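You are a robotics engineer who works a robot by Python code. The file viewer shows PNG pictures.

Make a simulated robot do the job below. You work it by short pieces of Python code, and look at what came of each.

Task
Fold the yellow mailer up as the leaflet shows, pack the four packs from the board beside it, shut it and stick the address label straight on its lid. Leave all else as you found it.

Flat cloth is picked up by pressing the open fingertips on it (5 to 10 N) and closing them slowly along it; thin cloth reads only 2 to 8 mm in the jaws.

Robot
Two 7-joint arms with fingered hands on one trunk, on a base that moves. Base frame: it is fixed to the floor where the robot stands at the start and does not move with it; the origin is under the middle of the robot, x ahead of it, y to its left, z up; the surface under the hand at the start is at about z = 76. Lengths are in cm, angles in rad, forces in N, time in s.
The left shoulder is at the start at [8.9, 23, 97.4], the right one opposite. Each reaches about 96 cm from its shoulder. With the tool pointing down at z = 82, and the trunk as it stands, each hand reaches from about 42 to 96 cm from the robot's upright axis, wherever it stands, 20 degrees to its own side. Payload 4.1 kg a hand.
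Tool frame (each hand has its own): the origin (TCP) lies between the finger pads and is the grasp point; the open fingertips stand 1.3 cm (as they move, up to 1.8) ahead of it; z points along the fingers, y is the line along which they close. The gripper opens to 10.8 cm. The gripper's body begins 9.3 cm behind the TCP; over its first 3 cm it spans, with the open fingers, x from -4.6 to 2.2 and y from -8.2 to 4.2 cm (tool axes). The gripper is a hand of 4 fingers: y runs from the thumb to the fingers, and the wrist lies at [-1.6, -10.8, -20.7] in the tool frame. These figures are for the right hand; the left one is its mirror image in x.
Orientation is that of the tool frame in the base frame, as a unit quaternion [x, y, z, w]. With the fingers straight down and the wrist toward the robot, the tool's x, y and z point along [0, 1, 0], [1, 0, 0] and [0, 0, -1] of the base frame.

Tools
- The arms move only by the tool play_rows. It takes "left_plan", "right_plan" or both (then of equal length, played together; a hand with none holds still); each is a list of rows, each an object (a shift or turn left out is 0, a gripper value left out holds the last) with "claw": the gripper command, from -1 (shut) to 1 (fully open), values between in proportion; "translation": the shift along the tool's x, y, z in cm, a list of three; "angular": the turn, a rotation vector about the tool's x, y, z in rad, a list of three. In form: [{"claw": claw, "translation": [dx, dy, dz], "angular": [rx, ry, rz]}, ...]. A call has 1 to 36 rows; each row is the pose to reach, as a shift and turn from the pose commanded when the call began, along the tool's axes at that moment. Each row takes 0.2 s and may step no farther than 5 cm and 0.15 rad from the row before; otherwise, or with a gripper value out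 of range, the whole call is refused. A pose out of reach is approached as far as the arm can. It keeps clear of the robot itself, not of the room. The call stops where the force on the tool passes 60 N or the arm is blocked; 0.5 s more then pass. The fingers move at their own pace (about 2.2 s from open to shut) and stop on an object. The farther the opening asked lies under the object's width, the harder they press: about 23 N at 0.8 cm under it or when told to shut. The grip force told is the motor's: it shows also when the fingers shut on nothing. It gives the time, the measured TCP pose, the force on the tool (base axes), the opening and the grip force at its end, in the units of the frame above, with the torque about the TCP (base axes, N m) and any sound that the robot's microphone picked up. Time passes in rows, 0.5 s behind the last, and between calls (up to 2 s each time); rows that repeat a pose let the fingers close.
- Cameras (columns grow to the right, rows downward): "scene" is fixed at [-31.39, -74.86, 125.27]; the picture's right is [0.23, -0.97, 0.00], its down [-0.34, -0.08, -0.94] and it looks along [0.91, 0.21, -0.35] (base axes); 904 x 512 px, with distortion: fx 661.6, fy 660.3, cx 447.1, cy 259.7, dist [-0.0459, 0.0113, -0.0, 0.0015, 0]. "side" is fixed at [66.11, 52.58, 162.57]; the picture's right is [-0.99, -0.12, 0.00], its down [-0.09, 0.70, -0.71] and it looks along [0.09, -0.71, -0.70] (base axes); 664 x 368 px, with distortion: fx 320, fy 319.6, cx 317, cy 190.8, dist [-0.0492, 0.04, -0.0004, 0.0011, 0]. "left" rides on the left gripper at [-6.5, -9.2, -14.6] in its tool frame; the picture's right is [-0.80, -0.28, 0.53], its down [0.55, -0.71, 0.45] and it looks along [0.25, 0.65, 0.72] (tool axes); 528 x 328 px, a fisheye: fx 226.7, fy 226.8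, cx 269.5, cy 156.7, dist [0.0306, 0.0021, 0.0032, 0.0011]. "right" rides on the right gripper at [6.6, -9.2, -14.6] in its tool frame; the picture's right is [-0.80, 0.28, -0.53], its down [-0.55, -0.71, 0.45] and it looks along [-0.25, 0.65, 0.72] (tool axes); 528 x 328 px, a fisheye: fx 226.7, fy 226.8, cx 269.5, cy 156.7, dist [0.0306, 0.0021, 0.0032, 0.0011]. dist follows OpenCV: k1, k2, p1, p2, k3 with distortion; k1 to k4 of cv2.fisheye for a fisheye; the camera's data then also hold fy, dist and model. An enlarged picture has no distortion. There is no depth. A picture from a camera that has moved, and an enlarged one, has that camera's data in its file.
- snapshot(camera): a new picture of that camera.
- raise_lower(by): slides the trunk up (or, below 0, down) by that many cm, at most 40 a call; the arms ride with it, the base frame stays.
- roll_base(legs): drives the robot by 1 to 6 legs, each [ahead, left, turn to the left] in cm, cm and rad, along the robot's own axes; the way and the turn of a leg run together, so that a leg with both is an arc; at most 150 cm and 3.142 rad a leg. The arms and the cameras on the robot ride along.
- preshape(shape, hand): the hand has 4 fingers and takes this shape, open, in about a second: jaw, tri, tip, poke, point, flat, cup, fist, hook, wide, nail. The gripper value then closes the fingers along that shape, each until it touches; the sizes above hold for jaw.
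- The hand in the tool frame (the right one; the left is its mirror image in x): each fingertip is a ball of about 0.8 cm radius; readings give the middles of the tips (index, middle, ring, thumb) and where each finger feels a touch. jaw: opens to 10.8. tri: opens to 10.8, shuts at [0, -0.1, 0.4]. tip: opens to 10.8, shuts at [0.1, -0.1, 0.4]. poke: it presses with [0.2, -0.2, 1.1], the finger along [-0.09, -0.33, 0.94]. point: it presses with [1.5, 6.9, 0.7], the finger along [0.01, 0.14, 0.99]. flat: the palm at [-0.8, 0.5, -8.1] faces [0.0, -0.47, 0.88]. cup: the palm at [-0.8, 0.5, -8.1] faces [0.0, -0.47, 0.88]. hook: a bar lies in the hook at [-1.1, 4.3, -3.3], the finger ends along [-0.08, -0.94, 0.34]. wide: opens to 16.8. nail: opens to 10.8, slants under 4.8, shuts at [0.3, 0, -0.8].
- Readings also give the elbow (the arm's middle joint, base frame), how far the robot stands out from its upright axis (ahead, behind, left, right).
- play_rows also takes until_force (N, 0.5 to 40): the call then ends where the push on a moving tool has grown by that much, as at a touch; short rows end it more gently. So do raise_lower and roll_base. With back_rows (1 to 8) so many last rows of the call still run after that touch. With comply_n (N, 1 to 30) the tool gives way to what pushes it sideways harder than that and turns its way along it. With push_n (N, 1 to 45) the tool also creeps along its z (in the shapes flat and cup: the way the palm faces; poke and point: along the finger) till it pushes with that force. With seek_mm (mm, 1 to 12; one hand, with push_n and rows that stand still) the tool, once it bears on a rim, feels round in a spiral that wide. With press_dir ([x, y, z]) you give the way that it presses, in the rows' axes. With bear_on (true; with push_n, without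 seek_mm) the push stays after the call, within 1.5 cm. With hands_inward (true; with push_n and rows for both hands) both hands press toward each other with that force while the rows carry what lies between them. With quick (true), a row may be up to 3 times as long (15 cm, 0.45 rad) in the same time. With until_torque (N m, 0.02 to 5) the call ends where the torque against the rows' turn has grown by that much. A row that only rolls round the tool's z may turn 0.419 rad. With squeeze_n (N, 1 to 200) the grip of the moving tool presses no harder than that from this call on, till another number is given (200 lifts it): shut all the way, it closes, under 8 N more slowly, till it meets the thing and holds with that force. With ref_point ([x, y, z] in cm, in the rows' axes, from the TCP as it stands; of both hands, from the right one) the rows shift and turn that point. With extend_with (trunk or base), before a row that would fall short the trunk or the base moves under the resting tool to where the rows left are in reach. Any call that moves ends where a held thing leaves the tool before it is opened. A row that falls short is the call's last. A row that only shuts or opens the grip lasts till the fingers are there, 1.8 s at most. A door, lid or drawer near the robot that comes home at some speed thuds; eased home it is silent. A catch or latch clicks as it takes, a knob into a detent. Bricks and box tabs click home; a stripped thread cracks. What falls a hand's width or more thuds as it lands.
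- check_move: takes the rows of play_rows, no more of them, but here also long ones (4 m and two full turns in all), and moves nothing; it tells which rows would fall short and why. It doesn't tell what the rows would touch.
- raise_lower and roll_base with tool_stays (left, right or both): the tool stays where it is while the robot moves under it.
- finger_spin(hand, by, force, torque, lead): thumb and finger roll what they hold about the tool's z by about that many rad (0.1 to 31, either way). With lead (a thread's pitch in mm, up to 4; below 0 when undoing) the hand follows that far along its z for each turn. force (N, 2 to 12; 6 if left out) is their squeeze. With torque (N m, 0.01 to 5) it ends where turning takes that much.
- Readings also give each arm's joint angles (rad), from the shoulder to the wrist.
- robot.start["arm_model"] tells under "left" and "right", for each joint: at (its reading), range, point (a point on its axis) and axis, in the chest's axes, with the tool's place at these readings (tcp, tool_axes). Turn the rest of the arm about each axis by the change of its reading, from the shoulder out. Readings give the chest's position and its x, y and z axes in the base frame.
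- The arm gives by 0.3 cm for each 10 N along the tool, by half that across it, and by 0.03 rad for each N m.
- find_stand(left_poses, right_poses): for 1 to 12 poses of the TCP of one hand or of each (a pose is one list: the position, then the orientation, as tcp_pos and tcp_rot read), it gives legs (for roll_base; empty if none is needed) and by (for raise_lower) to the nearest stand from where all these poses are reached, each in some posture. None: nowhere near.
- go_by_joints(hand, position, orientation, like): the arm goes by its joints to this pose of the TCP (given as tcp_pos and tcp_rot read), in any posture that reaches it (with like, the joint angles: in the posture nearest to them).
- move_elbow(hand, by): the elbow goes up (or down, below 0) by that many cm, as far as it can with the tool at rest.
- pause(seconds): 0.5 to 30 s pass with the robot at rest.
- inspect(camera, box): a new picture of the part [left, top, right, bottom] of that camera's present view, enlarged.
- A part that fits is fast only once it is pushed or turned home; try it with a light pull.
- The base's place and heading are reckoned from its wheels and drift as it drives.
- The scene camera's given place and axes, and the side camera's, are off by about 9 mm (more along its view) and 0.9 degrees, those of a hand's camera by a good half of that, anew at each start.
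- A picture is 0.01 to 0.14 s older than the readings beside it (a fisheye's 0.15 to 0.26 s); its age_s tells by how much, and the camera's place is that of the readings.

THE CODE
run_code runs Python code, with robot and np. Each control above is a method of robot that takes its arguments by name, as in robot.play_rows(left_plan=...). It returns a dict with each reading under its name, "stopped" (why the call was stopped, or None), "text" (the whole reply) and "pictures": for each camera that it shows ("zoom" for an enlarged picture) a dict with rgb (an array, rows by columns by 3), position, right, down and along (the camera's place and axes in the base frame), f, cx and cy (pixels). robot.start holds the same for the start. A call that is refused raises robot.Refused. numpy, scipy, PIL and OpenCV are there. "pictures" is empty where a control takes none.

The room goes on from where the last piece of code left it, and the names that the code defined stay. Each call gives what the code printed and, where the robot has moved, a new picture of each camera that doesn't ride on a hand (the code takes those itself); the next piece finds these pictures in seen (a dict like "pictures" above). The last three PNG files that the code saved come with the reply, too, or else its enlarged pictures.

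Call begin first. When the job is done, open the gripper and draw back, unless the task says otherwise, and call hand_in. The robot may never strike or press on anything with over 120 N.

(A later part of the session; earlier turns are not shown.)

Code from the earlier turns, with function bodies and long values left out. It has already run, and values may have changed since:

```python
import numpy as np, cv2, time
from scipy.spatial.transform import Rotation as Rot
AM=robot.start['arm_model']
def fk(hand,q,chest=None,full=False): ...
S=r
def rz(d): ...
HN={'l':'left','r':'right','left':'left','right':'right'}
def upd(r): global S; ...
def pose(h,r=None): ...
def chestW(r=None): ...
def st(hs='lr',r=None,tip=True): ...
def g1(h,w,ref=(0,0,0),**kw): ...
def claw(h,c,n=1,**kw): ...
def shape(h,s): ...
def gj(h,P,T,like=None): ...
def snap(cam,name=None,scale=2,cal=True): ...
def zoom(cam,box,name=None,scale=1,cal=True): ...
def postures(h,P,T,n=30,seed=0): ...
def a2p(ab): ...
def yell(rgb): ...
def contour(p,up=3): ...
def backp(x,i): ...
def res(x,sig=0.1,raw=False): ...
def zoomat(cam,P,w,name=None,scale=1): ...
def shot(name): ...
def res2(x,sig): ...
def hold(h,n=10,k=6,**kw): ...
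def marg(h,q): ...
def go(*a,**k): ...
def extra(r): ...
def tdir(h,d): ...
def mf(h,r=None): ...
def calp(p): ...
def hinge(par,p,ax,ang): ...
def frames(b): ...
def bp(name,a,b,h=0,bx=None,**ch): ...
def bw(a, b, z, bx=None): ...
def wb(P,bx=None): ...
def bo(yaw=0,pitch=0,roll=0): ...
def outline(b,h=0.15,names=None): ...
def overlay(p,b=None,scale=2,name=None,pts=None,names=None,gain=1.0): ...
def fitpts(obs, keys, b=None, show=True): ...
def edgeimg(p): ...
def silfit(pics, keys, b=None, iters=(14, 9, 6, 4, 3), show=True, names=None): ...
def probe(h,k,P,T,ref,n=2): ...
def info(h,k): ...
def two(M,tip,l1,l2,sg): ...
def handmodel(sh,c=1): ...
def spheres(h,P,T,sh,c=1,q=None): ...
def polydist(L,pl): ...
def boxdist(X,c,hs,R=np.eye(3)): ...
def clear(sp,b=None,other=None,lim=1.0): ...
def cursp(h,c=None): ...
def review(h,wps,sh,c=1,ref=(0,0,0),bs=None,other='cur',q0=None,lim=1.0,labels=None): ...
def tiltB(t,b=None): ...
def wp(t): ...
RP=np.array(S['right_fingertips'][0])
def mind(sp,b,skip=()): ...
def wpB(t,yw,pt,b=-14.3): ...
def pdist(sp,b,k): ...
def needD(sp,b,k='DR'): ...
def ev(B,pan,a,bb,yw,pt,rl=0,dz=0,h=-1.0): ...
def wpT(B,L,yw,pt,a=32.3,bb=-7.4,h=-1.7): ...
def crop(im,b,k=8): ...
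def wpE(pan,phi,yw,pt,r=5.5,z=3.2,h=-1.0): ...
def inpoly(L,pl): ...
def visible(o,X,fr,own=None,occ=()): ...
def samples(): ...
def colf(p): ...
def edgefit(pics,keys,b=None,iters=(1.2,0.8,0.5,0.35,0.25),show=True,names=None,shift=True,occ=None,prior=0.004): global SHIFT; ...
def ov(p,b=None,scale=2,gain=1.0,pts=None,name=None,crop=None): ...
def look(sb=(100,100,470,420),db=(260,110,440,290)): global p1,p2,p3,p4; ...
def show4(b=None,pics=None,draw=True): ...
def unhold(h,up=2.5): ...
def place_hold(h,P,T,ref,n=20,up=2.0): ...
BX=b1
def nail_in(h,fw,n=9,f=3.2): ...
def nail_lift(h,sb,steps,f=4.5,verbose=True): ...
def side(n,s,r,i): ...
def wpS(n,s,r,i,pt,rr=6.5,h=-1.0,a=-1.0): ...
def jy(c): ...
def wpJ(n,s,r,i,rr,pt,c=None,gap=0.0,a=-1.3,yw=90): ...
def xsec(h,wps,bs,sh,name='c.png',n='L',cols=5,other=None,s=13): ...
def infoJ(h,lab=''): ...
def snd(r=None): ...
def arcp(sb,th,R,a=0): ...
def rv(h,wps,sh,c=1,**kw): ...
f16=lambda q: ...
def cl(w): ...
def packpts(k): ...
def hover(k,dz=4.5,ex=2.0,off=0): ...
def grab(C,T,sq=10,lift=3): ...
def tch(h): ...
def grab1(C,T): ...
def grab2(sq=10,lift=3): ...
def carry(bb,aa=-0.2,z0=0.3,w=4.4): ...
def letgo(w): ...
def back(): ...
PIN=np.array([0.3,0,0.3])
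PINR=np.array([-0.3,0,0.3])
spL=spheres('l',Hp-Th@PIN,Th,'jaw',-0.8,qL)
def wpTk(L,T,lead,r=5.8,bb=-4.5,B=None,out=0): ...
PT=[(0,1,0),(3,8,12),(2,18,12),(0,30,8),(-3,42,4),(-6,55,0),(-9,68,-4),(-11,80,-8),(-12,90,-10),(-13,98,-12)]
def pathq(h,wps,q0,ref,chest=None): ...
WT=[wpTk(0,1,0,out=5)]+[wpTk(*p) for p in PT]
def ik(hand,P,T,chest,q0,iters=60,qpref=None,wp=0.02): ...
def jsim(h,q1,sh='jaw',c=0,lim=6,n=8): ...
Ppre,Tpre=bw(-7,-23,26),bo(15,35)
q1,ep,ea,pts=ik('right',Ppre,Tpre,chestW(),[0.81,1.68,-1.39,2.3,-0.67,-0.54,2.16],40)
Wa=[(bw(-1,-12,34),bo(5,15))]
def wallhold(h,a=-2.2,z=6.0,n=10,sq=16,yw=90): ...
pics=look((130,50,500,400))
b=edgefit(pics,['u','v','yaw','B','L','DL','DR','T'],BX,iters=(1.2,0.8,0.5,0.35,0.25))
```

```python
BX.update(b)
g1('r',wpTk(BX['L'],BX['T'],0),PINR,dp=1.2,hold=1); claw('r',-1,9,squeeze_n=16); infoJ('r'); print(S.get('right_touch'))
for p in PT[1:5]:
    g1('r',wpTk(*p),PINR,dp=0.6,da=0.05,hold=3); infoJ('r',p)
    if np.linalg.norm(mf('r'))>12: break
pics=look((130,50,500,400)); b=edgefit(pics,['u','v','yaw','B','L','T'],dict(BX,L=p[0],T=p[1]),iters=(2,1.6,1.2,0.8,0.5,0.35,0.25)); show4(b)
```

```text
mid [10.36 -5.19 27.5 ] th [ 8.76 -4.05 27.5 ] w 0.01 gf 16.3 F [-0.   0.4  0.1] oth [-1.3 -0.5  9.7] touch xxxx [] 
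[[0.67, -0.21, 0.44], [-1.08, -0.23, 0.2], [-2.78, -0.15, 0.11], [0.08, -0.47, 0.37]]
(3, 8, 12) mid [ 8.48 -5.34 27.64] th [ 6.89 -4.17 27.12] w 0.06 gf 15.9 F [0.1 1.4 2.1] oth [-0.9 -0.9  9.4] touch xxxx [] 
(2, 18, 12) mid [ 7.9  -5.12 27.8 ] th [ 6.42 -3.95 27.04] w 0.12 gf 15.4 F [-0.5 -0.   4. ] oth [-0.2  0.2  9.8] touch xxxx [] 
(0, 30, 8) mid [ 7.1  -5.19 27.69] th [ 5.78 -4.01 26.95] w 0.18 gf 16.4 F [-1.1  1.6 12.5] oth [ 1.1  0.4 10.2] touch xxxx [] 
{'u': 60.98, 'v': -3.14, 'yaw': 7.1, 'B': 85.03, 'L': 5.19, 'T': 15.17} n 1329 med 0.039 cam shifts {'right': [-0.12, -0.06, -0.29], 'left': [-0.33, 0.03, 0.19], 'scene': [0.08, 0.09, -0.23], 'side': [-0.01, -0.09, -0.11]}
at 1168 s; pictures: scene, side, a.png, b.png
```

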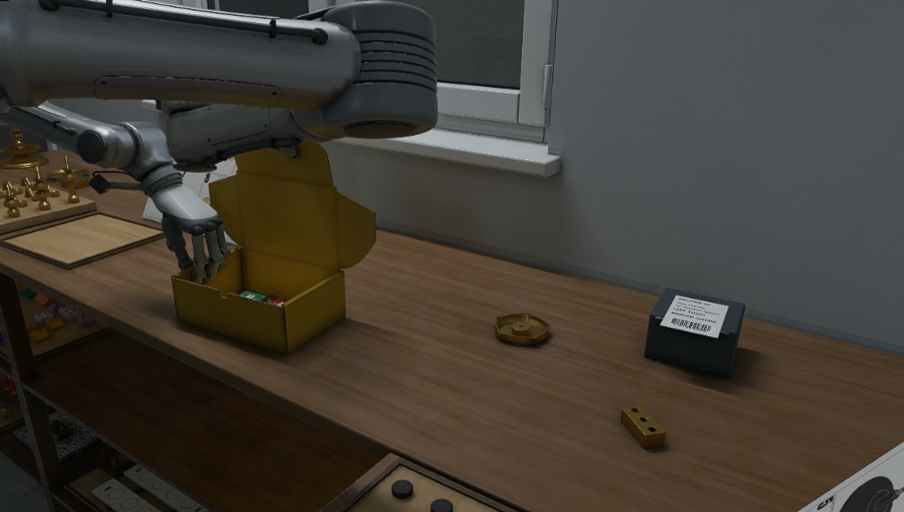

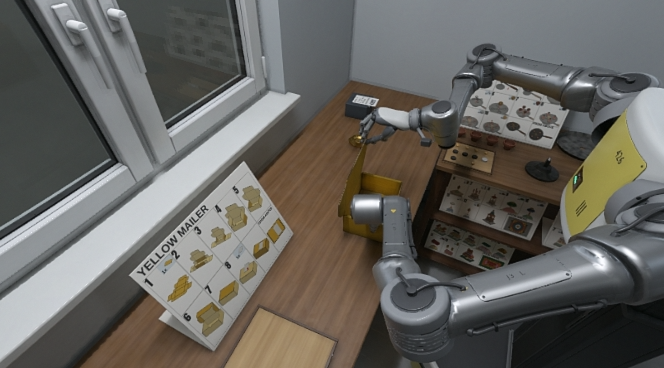

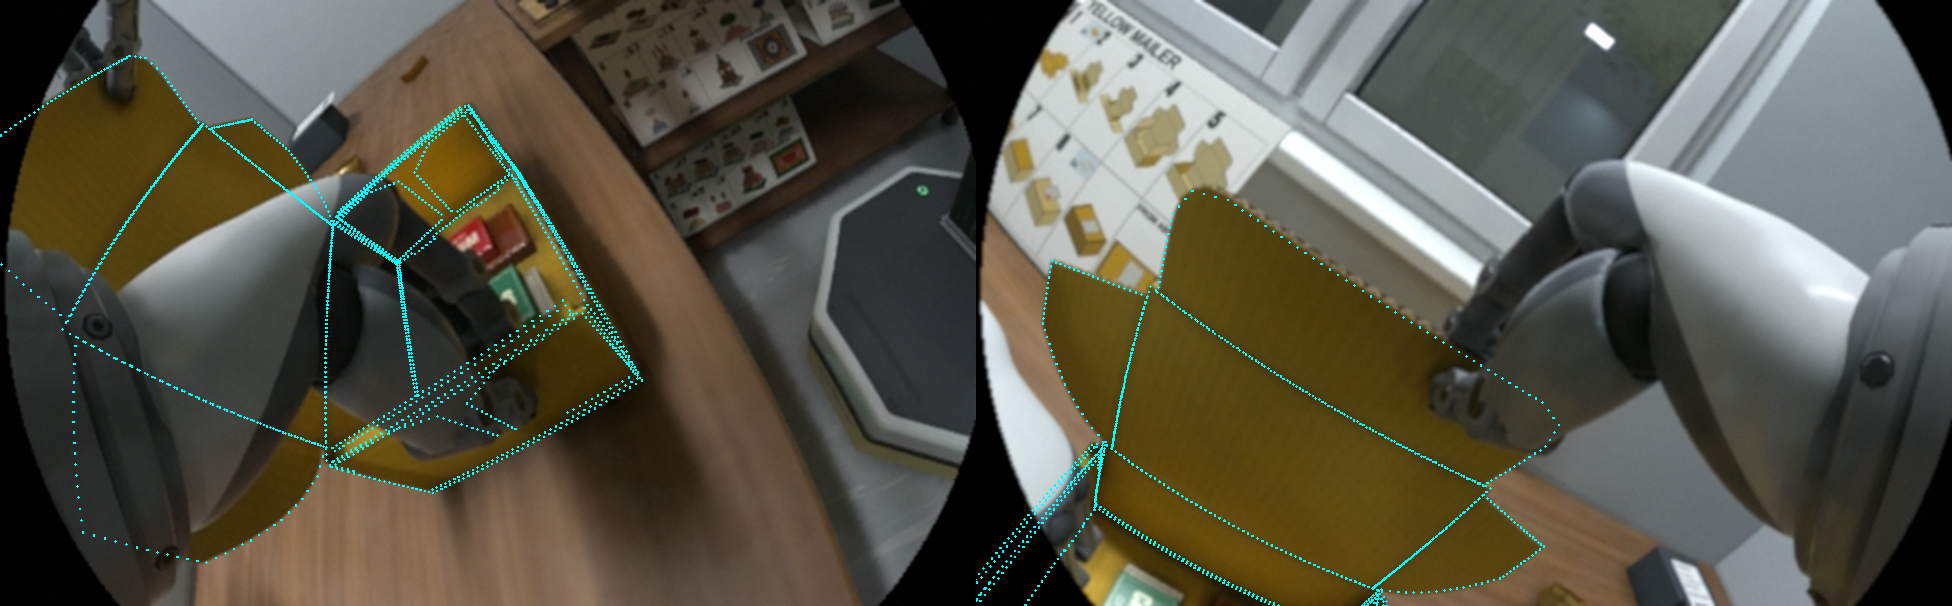

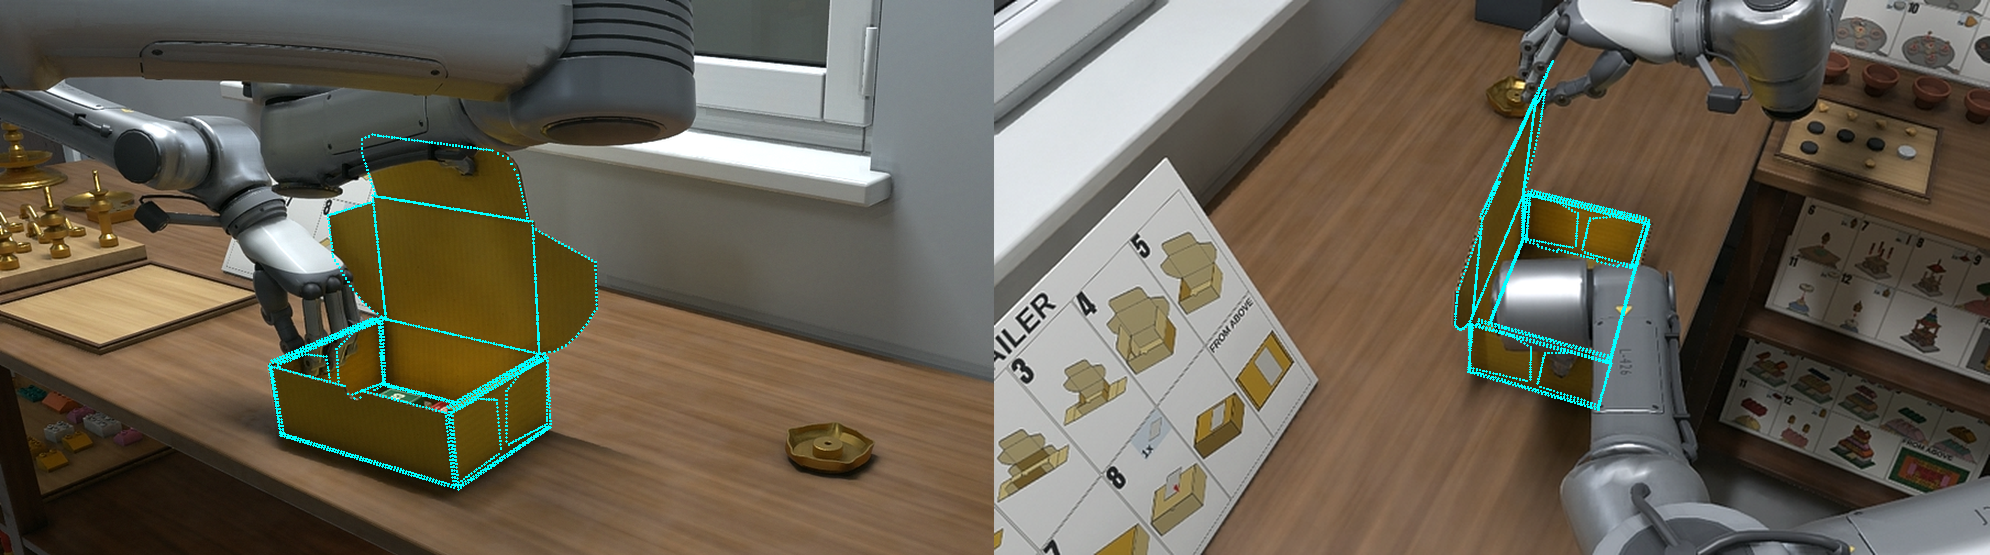

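```python
upd(robot.play_rows(right_plan=[{'claw':-1}]*4,squeeze_n=30)); infoJ('r')
for p in [(1,34,10),(0,40,8),(-2,46,6),(-4,52,3)]:
    g1('r',wpTk(*p),PINR,dp=0.4,da=0.04,hold=3); infoJ('r',p)
    if np.linalg.norm(mf('r'))>19: break
pics=look((130,50,500,400)); b=edgefit(pics,['u','v','yaw','B','L','T'],dict(BX,L=p[0]+2,T=p[1]-8),iters=(2,1.6,1.2,0.8,0.5,0.35,0.25)); show4(b)
```

```text
mid [ 7.16 -5.25 27.49] th [ 5.97 -4.06 26.8 ] w 0.15 gf 22.8 F [-0.9  1.  10.9] oth [0.9 0.6 9.8] touch xxxx [] 
(1, 34, 10) mid [ 6.47 -5.47 27.16] th [ 5.36 -4.28 26.35] w 0.16 gf 23.1 F [-1.2  0.1 12.8] oth [0.6 0.8 9.1] touch xxxx [] 
(0, 40, 8) mid [ 6.38 -5.08 26.63] th [ 5.25 -4.04 25.74] w 0.04 gf 22.5 F [-1.  -2.   9.6] oth [0.1 0.6 9.3] touch xxxx [] 
(-2, 46, 6) mid [ 6.41 -5.23 26.52] th [ 5.3  -4.19 25.6 ] w 0.04 gf 23.5 F [-0.7  0.4  8. ] oth [-0.1  0.4  9.2] touch xxxx [] 
(-4, 52, 3) mid [ 6.81 -5.23 26.19] th [ 5.73 -4.18 25.26] w 0.03 gf 22.9 F [-0.7  0.6  7.8] oth [ 0.3  0.4 10.1] touch xxxx [] 
{'u': 61.06, 'v': -3.13, 'yaw': 7.74, 'B': 84.78, 'L': -2.86, 'T': 51.73} n 1295 med 0.038 cam shifts {'right': [-0.14, -0.05, -0.24], 'left': [-0.32, -0.07, 0.3], 'scene': [0.12, 0.12, -0.26], 'side': [-0.04, -0.1, -0.11]}
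at 1176 s; pictures: scene, side, a.png, b.png
```

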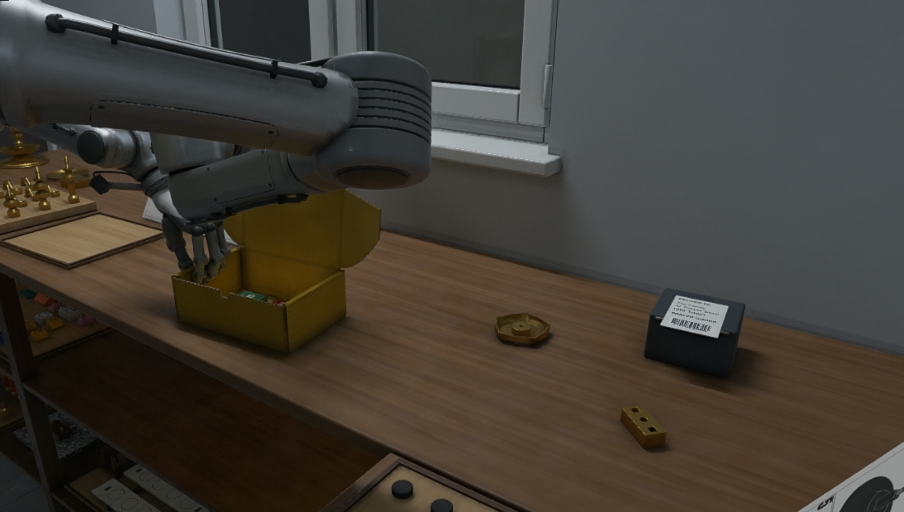

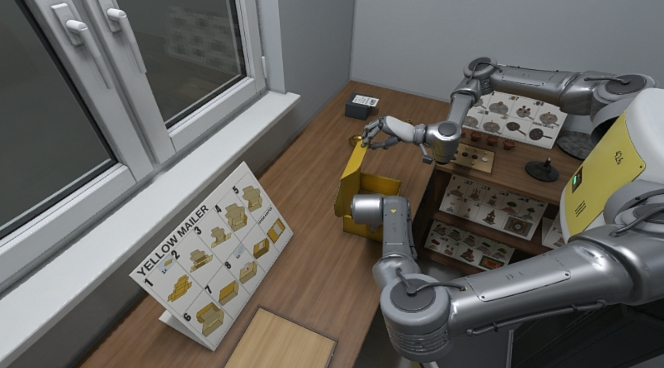

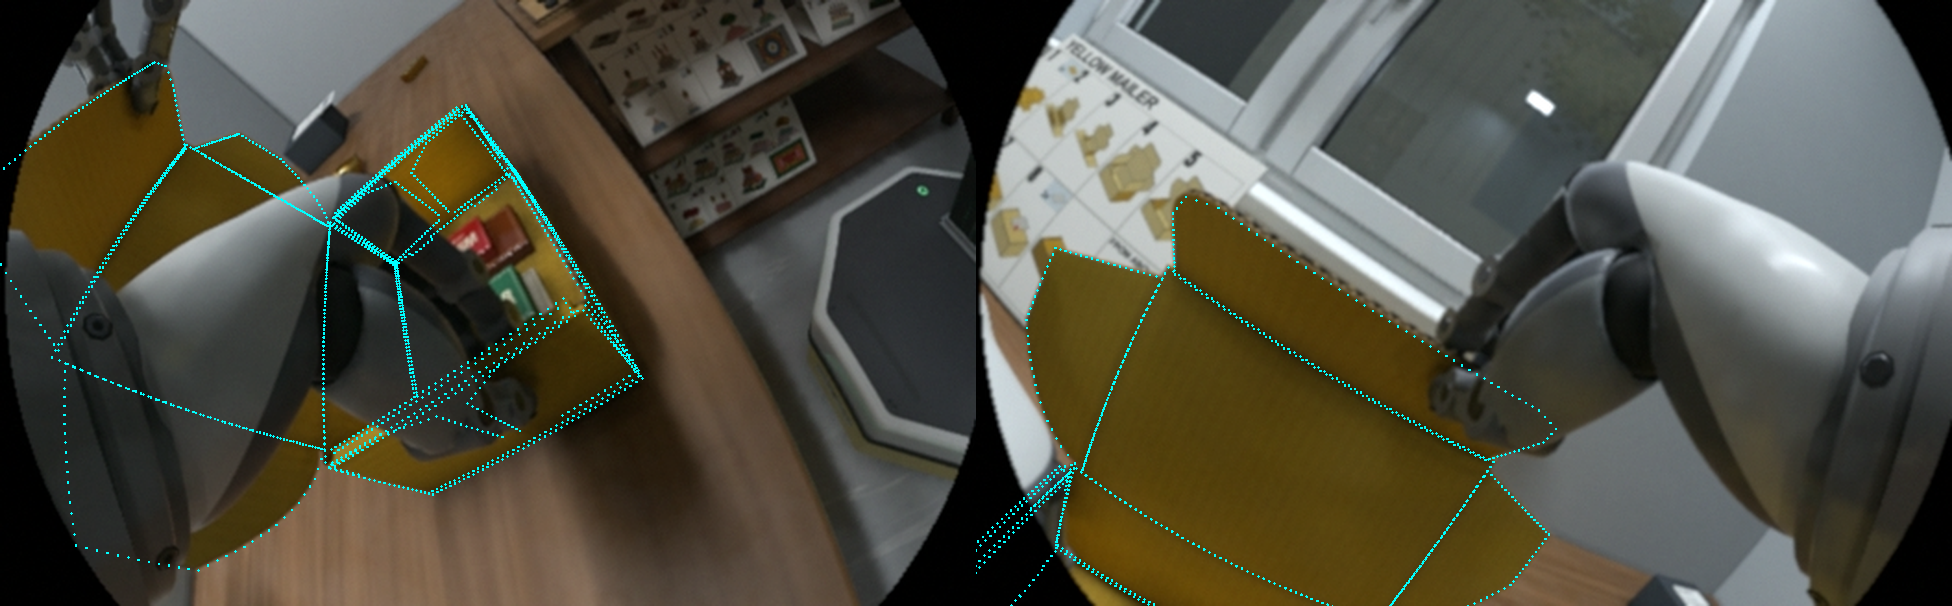

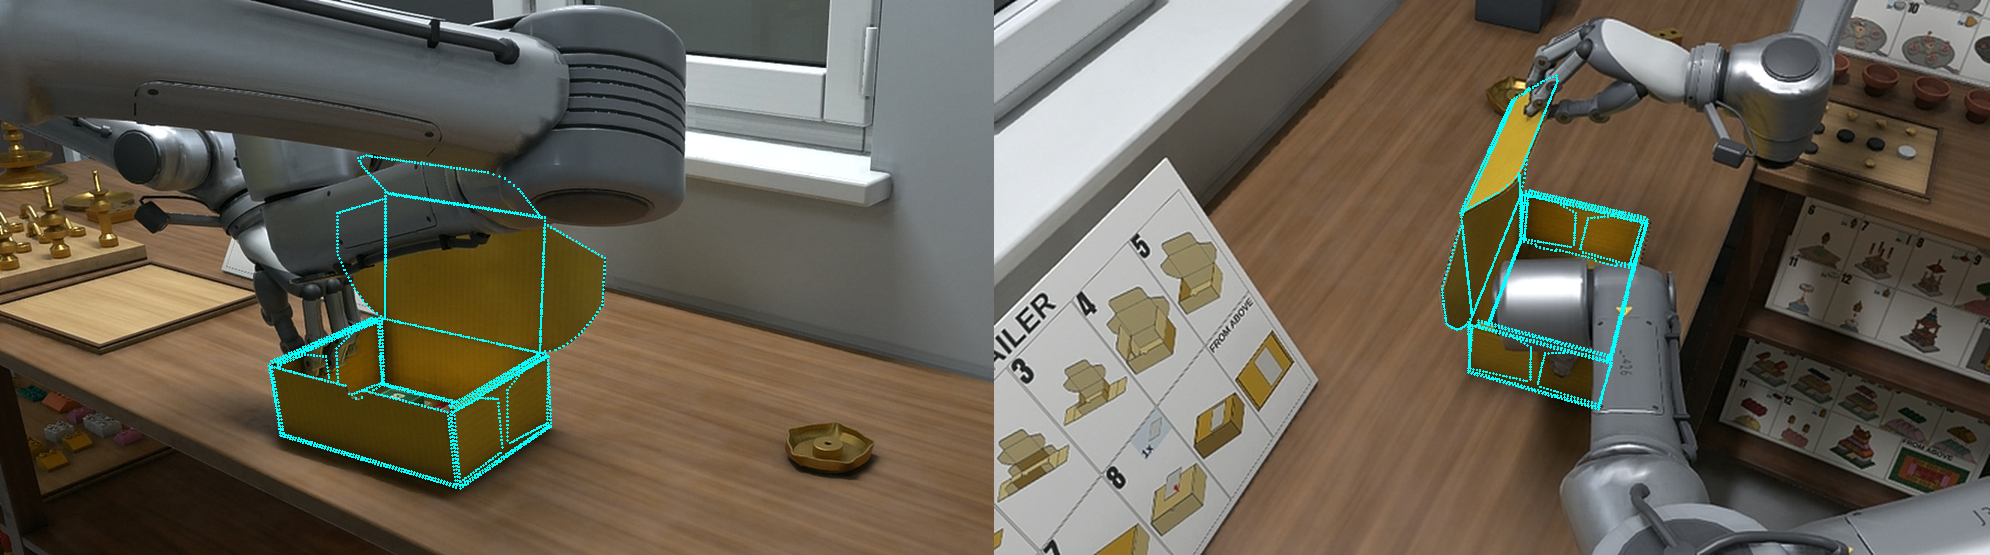

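```python
BX.update({k:b[k] for k in ['u','v','yaw','B']})
for p in [(-6,60,1),(-8,68,-2),(-10,76,-4),(-11,84,-6),(-12,90,-8),(-12,96,-10)]:
    g1('r',wpTk(*p),PINR,dp=0.4,da=0.04,hold=3); infoJ('r',p)
    if np.linalg.norm(mf('r'))>15: break
print(clear(cursp('r',-1),other=cursp('l',-0.8),b=dict(BX,L=p[0],T=p[1]),lim=3))
pics=look((130,50,500,400)); b=edgefit(pics,['u','v','yaw','B','L','T'],dict(BX,L=p[0],T=p[1]),iters=(2,1.6,1.2,0.8,0.5,0.35,0.25)); show4(b)
```

```text
(-6, 60, 1) mid [ 5.98 -5.17 25.76] th [ 4.97 -4.13 24.74] w 0.03 gf 23.0 F [-0.8  0.6  7. ] oth [-0.2 -0.5  9.6] touch xxxx [] 
(-8, 68, -2) mid [ 6.55 -5.22 25.05] th [ 5.65 -4.14 23.95] w 0.03 gf 22.9 F [-1.   2.3  7. ] oth [-0.2 -2.   9.5] touch xxxx [] 
(-10, 76, -4) mid [ 6.56 -5.2  24.45] th [ 5.8  -4.06 23.19] w 0.03 gf 23.3 F [-1.2  0.2  5.9] oth [ 0.2 -1.5  9.5] touch xxxx [] 
(-11, 84, -6) mid [ 6.3  -5.13 23.58] th [ 5.7  -4.14 22.34] w 0.01 gf 23.1 F [-1.1  2.7  5.4] oth [-0.2 -1.8  9.1] touch xxxx [] 
(-12, 90, -8) mid [ 6.5  -5.14 23.26] th [ 5.95 -4.14 21.99] w 0.0 gf 23.0 F [-0.8  2.6  5.1] oth [-0.  -1.7  9.4] touch xxxx [] 
(-12, 96, -10) mid [ 6.13 -5.07 22.55] th [ 5.68 -4.09 21.24] w 0.0 gf 22.7 F [-1.2  1.8  4.9] oth [0.1 0.2 9.1] touch xxxx [] 
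T:idx3 -0.2,mid3 -0.2
{'u': 61.05, 'v': -3.11, 'yaw': 7.85, 'B': 84.08, 'L': -8.71, 'T': 96.75} n 1129 med 0.037 cam shifts {'right': [0.07, -0.0, -0.19], 'left': [-0.36, -0.04, 0.35], 'scene': [0.11, 0.11, -0.28], 'side': [-0.07, -0.11, -0.12]}
at 1185 s; pictures: scene, side, a.png, b.png
```

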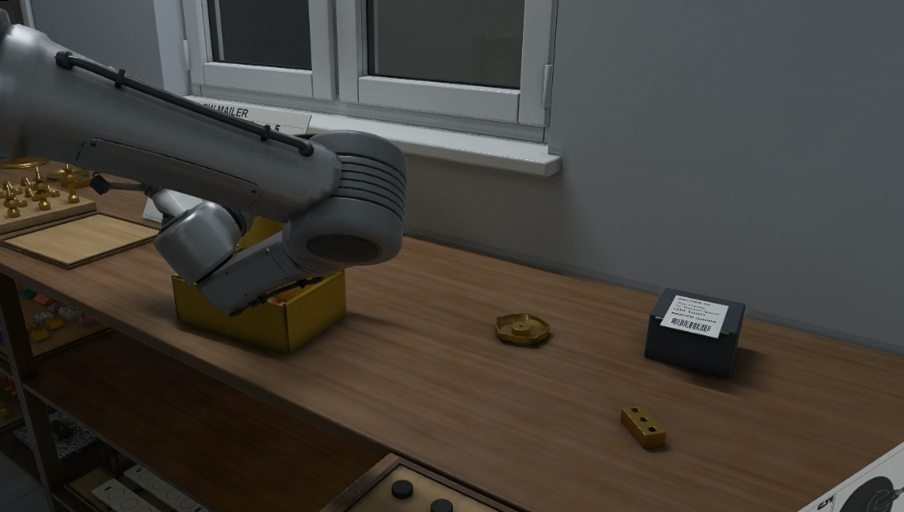

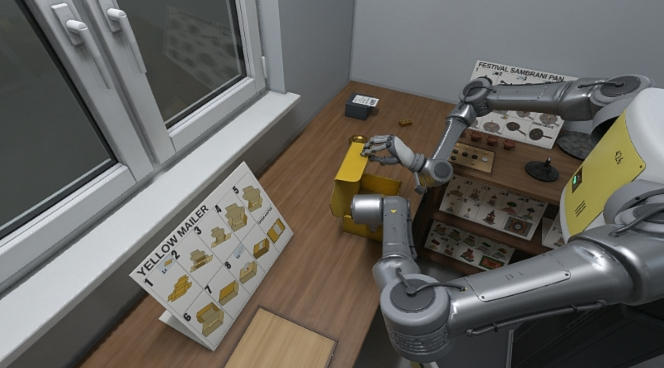

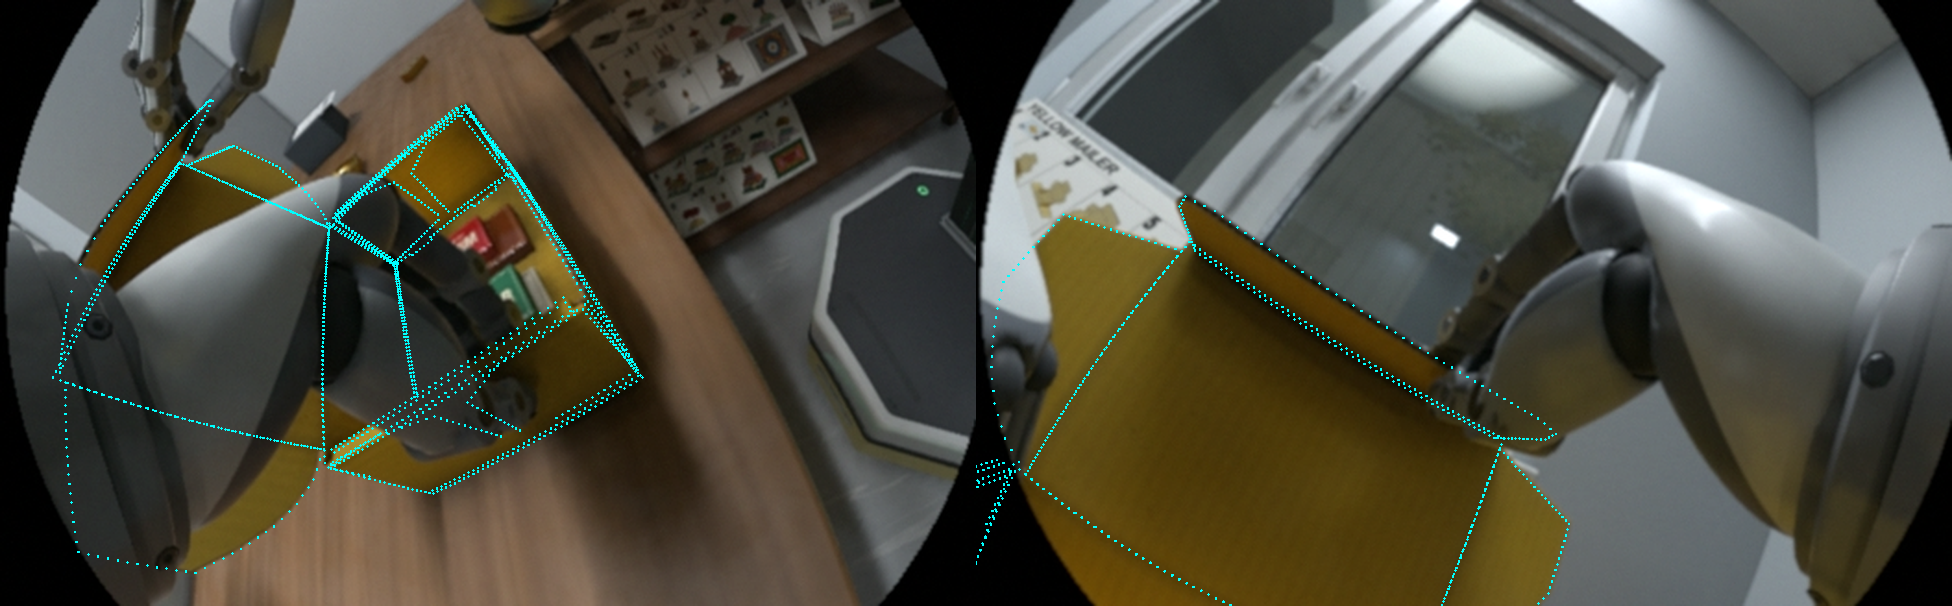

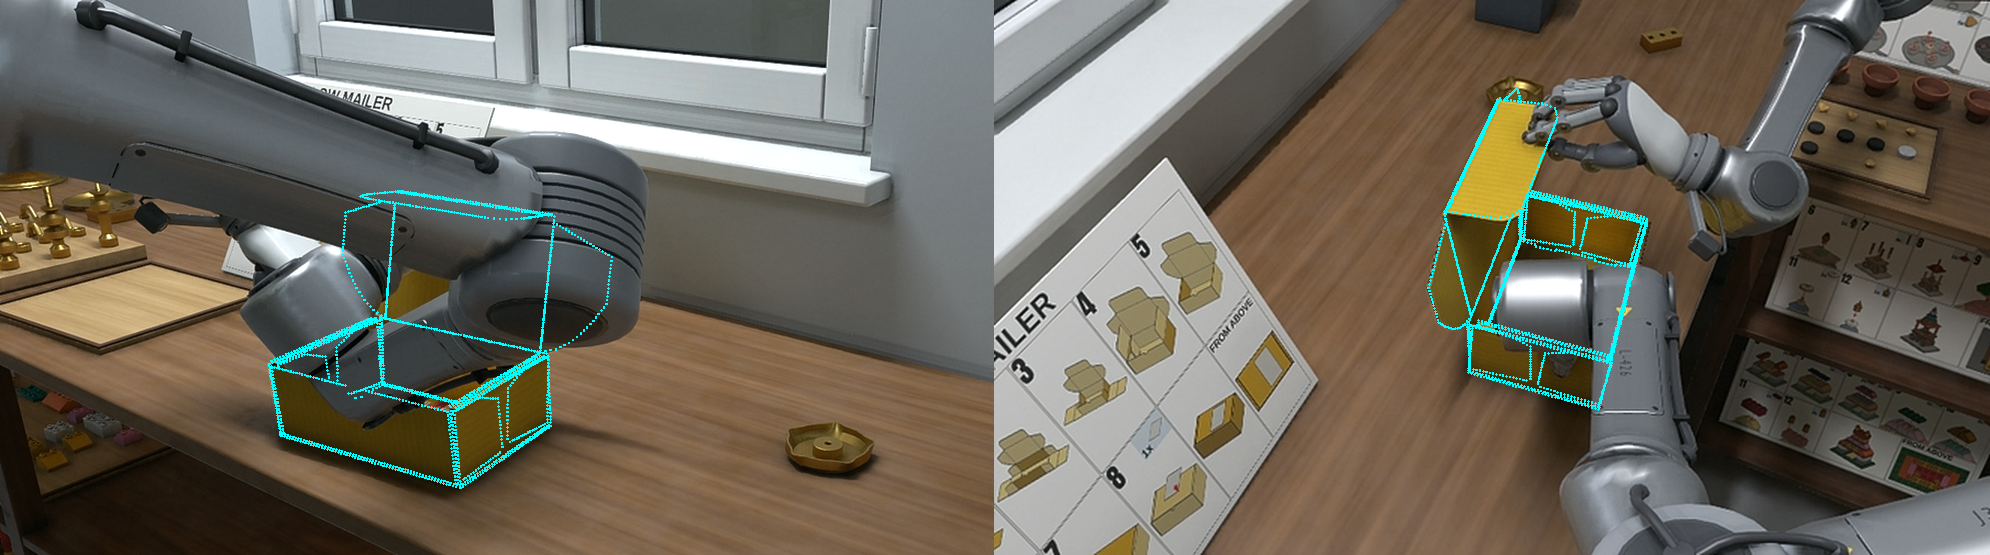

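```python
for p in [(-10,88,-6),(-8,80,-4),(-7,73,-3),(-6,66,-2),(-5,60,-1),(-4,54,0),(-4,49,0)]:
    g1('r',wpTk(*p),PINR,dp=0.5,da=0.05,hold=3); infoJ('r',p)
    if mf('r')[2]<0.3: break
claw('r',-0.3,5); infoJ('r')
P,T=pose('r'); go(r=(P-T[:,2]*4.5,T),dp=1.0,hold=1); infoJ('r')
pics=look((130,50,500,400)); b=edgefit(pics,['u','v','yaw','B','L','T','DL','DR'],dict(BX,L=-4,T=p[1]),iters=(2,1.6,1.2,0.8,0.5,0.35,0.25)); show4(b)
```

```text
(-10, 88, -6) mid [ 5.99 -5.11 23.19] th [ 5.46 -4.15 21.94] w 0.0 gf 23.1 F [-0.7  2.7  2.9] oth [ 0.1 -0.1  9.4] touch xxxx [] 
(-8, 80, -4) mid [ 5.89 -5.02 23.75] th [ 5.27 -4.06 22.55] w 0.0 gf 23.2 F [-0.4  2.4  2.2] oth [ 0.3 -0.   9.7] touch xxxx [] 
(-7, 73, -3) mid [ 5.81 -5.26 24.63] th [ 5.23 -4.18 23.37] w 0.0 gf 23.0 F [-0.5  4.6  1.1] oth [ 0.1 -0.8  9.8] touch xxxx [] 
(-6, 66, -2) mid [ 5.61 -5.17 25.16] th [ 4.93 -4.09 23.96] w 0.0 gf 22.9 F [-0.3  4.8  1. ] oth [ 0.5 -1.4  9.6] touch xxxx [] 
(-5, 60, -1) mid [ 5.82 -5.25 25.57] th [ 5.05 -4.17 24.42] w 0.0 gf 23.3 F [-0.2  3.9 -0. ] oth [ 0.1 -1.4  9.6] touch xxxx [] 
 mid [ 7.63 -5.27 27.23] th [ 3.92 -4.57 23.07] w 3.92 gf 0.0 F [-0.1  0.6 -0.1] oth [ 0.1 -0.   9.8] touch None [] 
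 mid [ 4.36 -5.25 30.3 ] th [ 0.65 -4.56 26.14] w 3.92 gf 0.0 F [0.9 0.1 0.5] oth [-0.   0.2  9.7] touch None [] 
{'u': 61.05, 'v': -3.21, 'yaw': 7.66, 'B': 85.21, 'L': -1.5, 'T': 61.7, 'DL': -1.54, 'DR': -2.97} n 1291 med 0.038 cam shifts {'right': [-0.18, 0.04, -0.17], 'left': [-0.36, -0.12, 0.31], 'scene': [0.16, 0.18, -0.33], 'side': [-0.07, -0.17, -0.16]}
at 1198 s; pictures: scene, side, a.png, b.png
```

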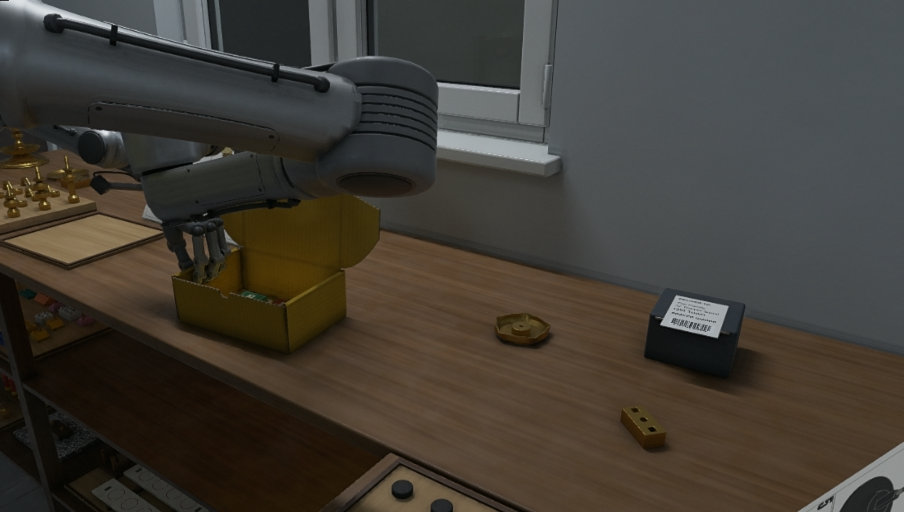

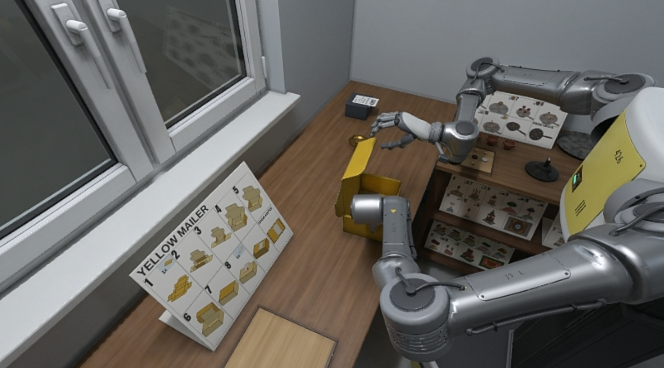

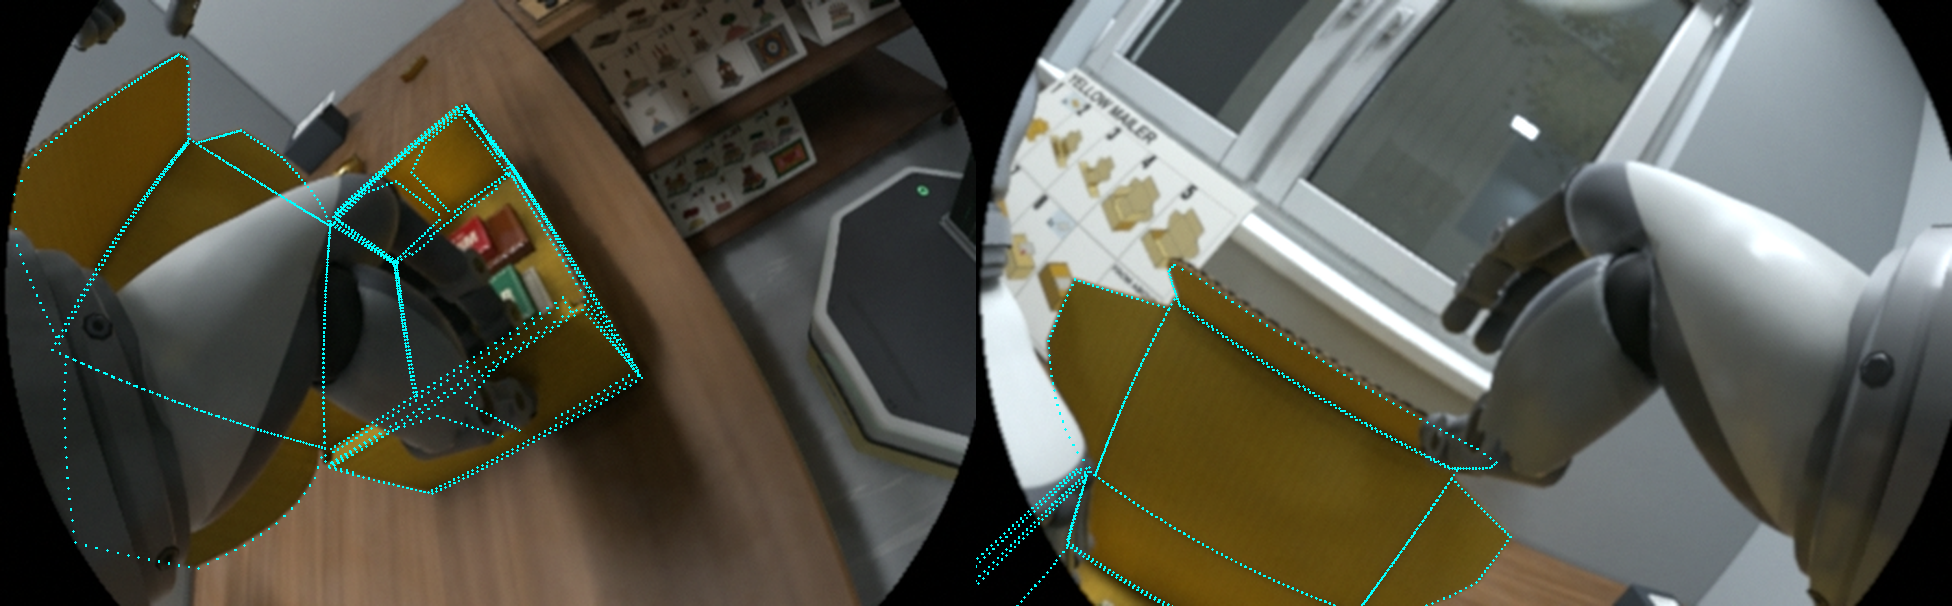

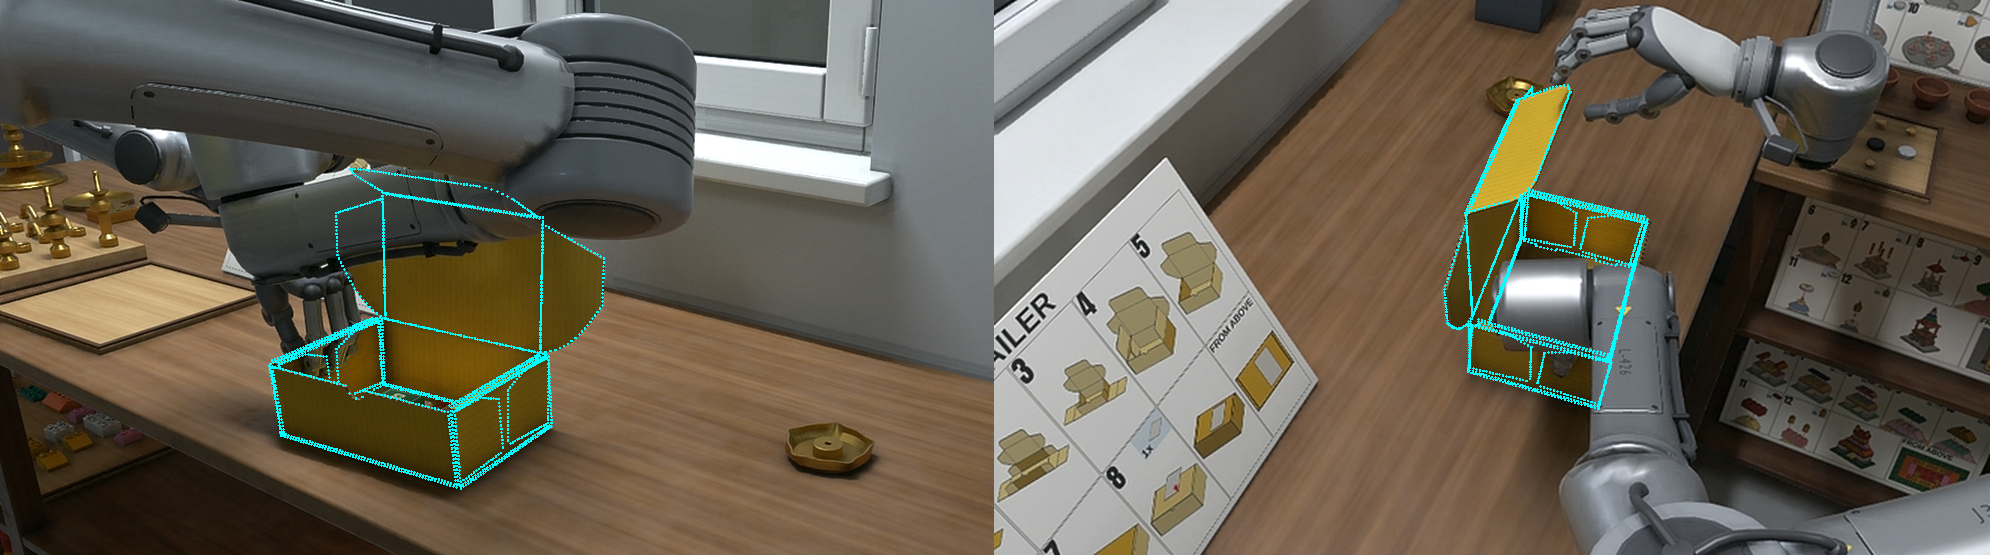

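```python
BX.update(b)
def wpD(n,D,L=None,B=None,r=5.7,s=8.2,yw=80,pt=22,h=-0.95):
    sb=1 if n=='L' else -1; L=BX['L'] if L is None else L; B=BX['B'] if B is None else B
    return (bp('D'+n,14.92+s,sb*(10.2+r),h,**{'D'+n:D,'L':L,'B':B}),bo(-sb*yw,pt))
PD=[(-3,-1.5,85),(10,0,86),(22,2,87),(35,3,88),(48,3,88),(60,3,88),(72,2,88),(83,1,87),(93,0,86),(100,-1,86)]
Wd=[wpD('R',*p) for p in PD]
Wa=[(bw(3,-17,30),bo(25,35)),(bw(10,-22,26),bo(60,25)),(bw(11.8,-21,17),bo(80,22)),(Wd[0][0]+rz(BX['yaw'])@np.array([1.2,0,0]),Wd[0][1])]
q=review('r',Wa,'point',ref=RP,lim=2)
q=review('r',Wd,'point',ref=RP,lim=2,q0=q,bs=[dict(BX,DR=p[0],L=p[1],B=p[2]) for p in PD],labels=[str(p) for p in PD]); print(q)
go(r=Wa+Wd,rref=RP,check=True);
```

```text
0 ok m0.44 j4 q6 -0.3 ez120 
1 ok m1.05 j6 q6 1.0 ez116 
2 NO m0.02 j3 q6 1.5 ez115 
3 ok m0.51 j3 q6 1.3 ez115 DR:idx2 0.7,idx3 0.8
(-3, -1.5, 85) ok m0.61 j4 q6 1.3 ez115 DR:idx2 -0.5,idx3 -0.5
(10, 0, 86) ok m0.74 j4 q6 1.2 ez115 DR:idx2 -0.1,idx3 -0.1
(22, 2, 87) ok m0.84 j6 q6 1.2 ez115 DR:idx3 0.0,idx2 0.2
(35, 3, 88) ok m0.89 j6 q6 1.1 ez115 DR:idx3 0.0,idx2 0.5
(48, 3, 88) ok m0.93 j6 q6 1.1 ez115 DR:idx3 0.0,idx2 0.7
(60, 3, 88) ok m0.96 j6 q6 1.0 ez114 DR:idx3 0.0,idx2 0.9
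(72, 2, 88) ok m0.99 j6 q6 1.0 ez114 DR:idx3 0.0,idx2 1.0
(83, 1, 87) ok m1.00 j6 q6 1.0 ez114 DR:idx3 -0.0,idx2 1.1
(93, 0, 86) ok m1.01 j6 q6 1.0 ez114 DR:idx3 -0.0,idx2 1.1
(100, -1, 86) ok m1.02 j6 q6 1.0 ez113 DR:idx3 -0.0,idx2 1.2
[ 1.01  0.99 -1.36  1.19 -0.44  0.99  1.38]
right hand would fall short: row 16 (row 16: the arm is stretched; short by 1.7 cm and 0.07 rad; another posture of the arm reaches the last pose; with extend_with the robot looks for a place from which the rows are in reach)
right fingertips at the last pose, as now bent (base frame): [[55.7, -38.4, 90.7], [57.4, -39.1, 90.8], [58.9, -39.9, 91.1], [54.7, -43.6, 88.8]]
at 1198 s; pictures: scene, side
```

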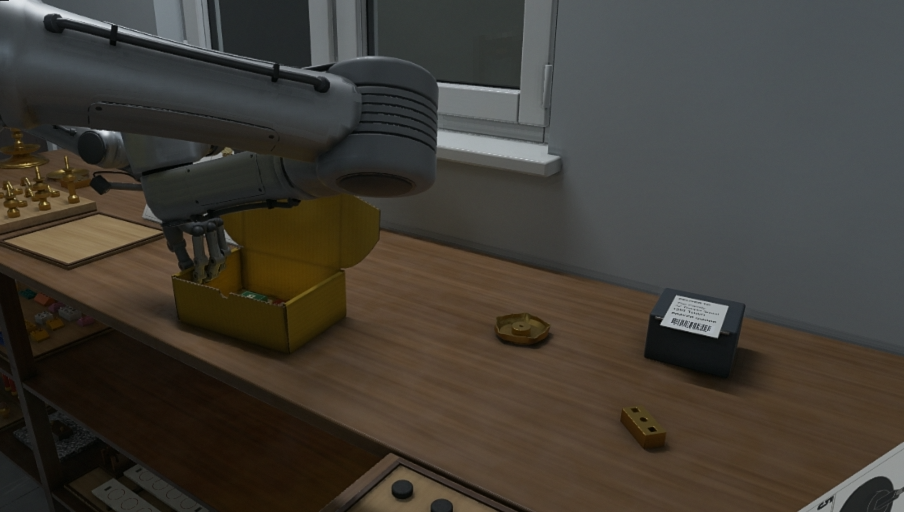

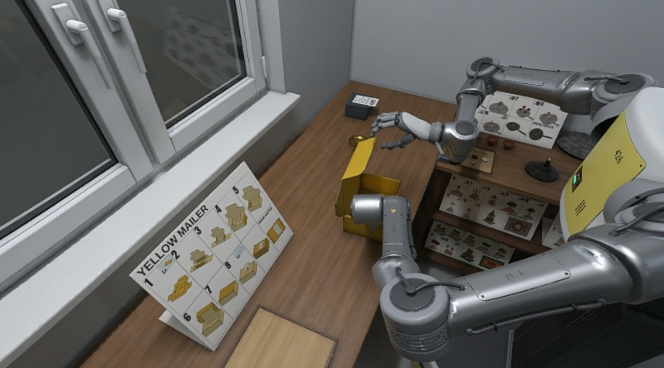

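```python
PD=[(-3,-1.5,85,5.7,8.8,70,12),(10,0,86,5.7,8.8,70,13),(22,2,87,5.7,8.8,72,15),(35,3,88,5.7,8.6,74,18),(48,3,88,5.7,8.4,76,20),(60,3,88,5.7,8.2,80,22),(72,2,88),(83,1,87),(93,0,86),(100,-1,86)]
Wd=[wpD('R',*p) for p in PD]
ea=rz(BX['yaw'])@np.array([1.,0,0])
Wa=[(bw(3,-17,30),bo(25,35)),(bw(9,-20,27),bo(58,18)),(Wd[0][0]+1.6*ea+[0,0,5],Wd[0][1]),(Wd[0][0]+1.3*ea,Wd[0][1])]
ok=rv('r',Wa+Wd,'point',ref=RP,lim=2,bs=[BX]*4+[dict(BX,DR=p[0],L=p[1],B=p[2]) for p in PD])
res=go(r=Wa+Wd,rref=RP,check=True)
if ok and 'every row' in res['text']:
    g1('r',Wa[0],RP,dp=2.5); shape('r','point'); g1('r',Wa[1:],RP,dp=2.0,hold=2); info('r',0)
    for p,w in zip(PD[:6],Wd[:6]):
        g1('r',w,RP,dp=0.6,hold=2); info('r',0)
        if np.linalg.norm(mf('r'))>4.5: break
    pics=look((130,80,500,400)); b=edgefit(pics,['u','v','yaw','B','L','T','DR'],dict(BX,DR=p[0],L=p[1],B=p[2]),iters=(2,1.6,1.2,0.8,0.5,0.35,0.25)); show4(b)
```

```text
0 ok m0.44 j4 q6 -0.3 ez120 
1 ok m1.14 j3 q6 0.8 ez122 
2 ok m0.89 j4 q6 1.1 ez119 
3 ok m0.84 j4 q6 1.0 ez116 DR:idx2 0.7,idx3 0.8
4 ok m0.92 j4 q6 1.0 ez116 DR:idx2 -0.6,idx3 -0.6
5 ok m1.01 j4 q6 1.0 ez116 DR:idx2 -0.3,idx3 -0.3
6 ok m1.02 j6 q6 1.0 ez115 DR:idx3 0.0,idx2 0.0
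7 ok m1.00 j6 q6 1.0 ez114 DR:idx3 0.0,idx2 0.4
8 ok m0.98 j6 q6 1.0 ez113 DR:idx3 0.0,idx2 0.6
9 ok m0.91 j6 q6 1.1 ez112 DR:idx3 0.0,idx2 0.9
10 ok m0.94 j6 q6 1.1 ez112 DR:idx3 0.0,idx2 1.0
11 ok m0.96 j6 q6 1.0 ez112 DR:idx3 -0.0,idx2 1.1
12 ok m0.97 j6 q6 1.0 ez112 DR:idx3 -0.0,idx2 1.1
13 ok m0.99 j6 q6 1.0 ez112 DR:idx3 -0.0,idx2 1.2
every row is in reach
right fingertips at the last pose, as now bent (base frame): [[55.7, -38.4, 90.7], [57.4, -39.1, 90.8], [58.9, -39.9, 91.1], [54.7, -43.6, 88.8]]
tip [ 11.34 -16.01  16.48] F [ 0.   0.3 -0.1] other [ 0.6 -0.2  9. ] c None 
tip [ 10.07 -15.8   16.55] F [0.1 0.  0.1] other [0.7 0.2 9.2] c None 
tip [  8.33 -15.7   16.63] F [0.6 0.1 0.5] other [ 0.5 -0.1  9.2] c [-0.96 -1.18  2.23] 
tip [  6.47 -16.09  16.62] F [ 1.1  0.1 -0.3] other [-0.3 -0.7 10. ] c [-1.01 -0.65  1.89] 
tip [  4.84 -15.14  16.67] F [ 1.3 -1.2 -0.4] other [-1.   0.5 10.3] c [-0.73  0.09 -0.05] 
tip [  3.77 -14.76  16.24] F [ 1.9 -1.6  0.7] other [-1.4 -0.5  9.9] c [-0.56  0.71 -0.25] 
tip [  2.89 -13.82  16.2 ] F [ 2.3 -2.   0.6] other [-1.4 -0.3  9.7] c [-0.42  0.82 -0.31] 
{'u': 60.27, 'v': -3.49, 'yaw': 3.48, 'B': 91.87, 'L': -4.25, 'T': 49.98, 'DR': 43.42} n 1381 med 0.049 cam shifts {'right': [0.3, -0.19, -0.14], 'left': [-0.49, 0.07, 0.37], 'scene': [0.19, 0.04, -0.3], 'side': [-0.16, -0.02, 0.02]}
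at 1214 s; pictures: scene, side, a.png, b.png
```

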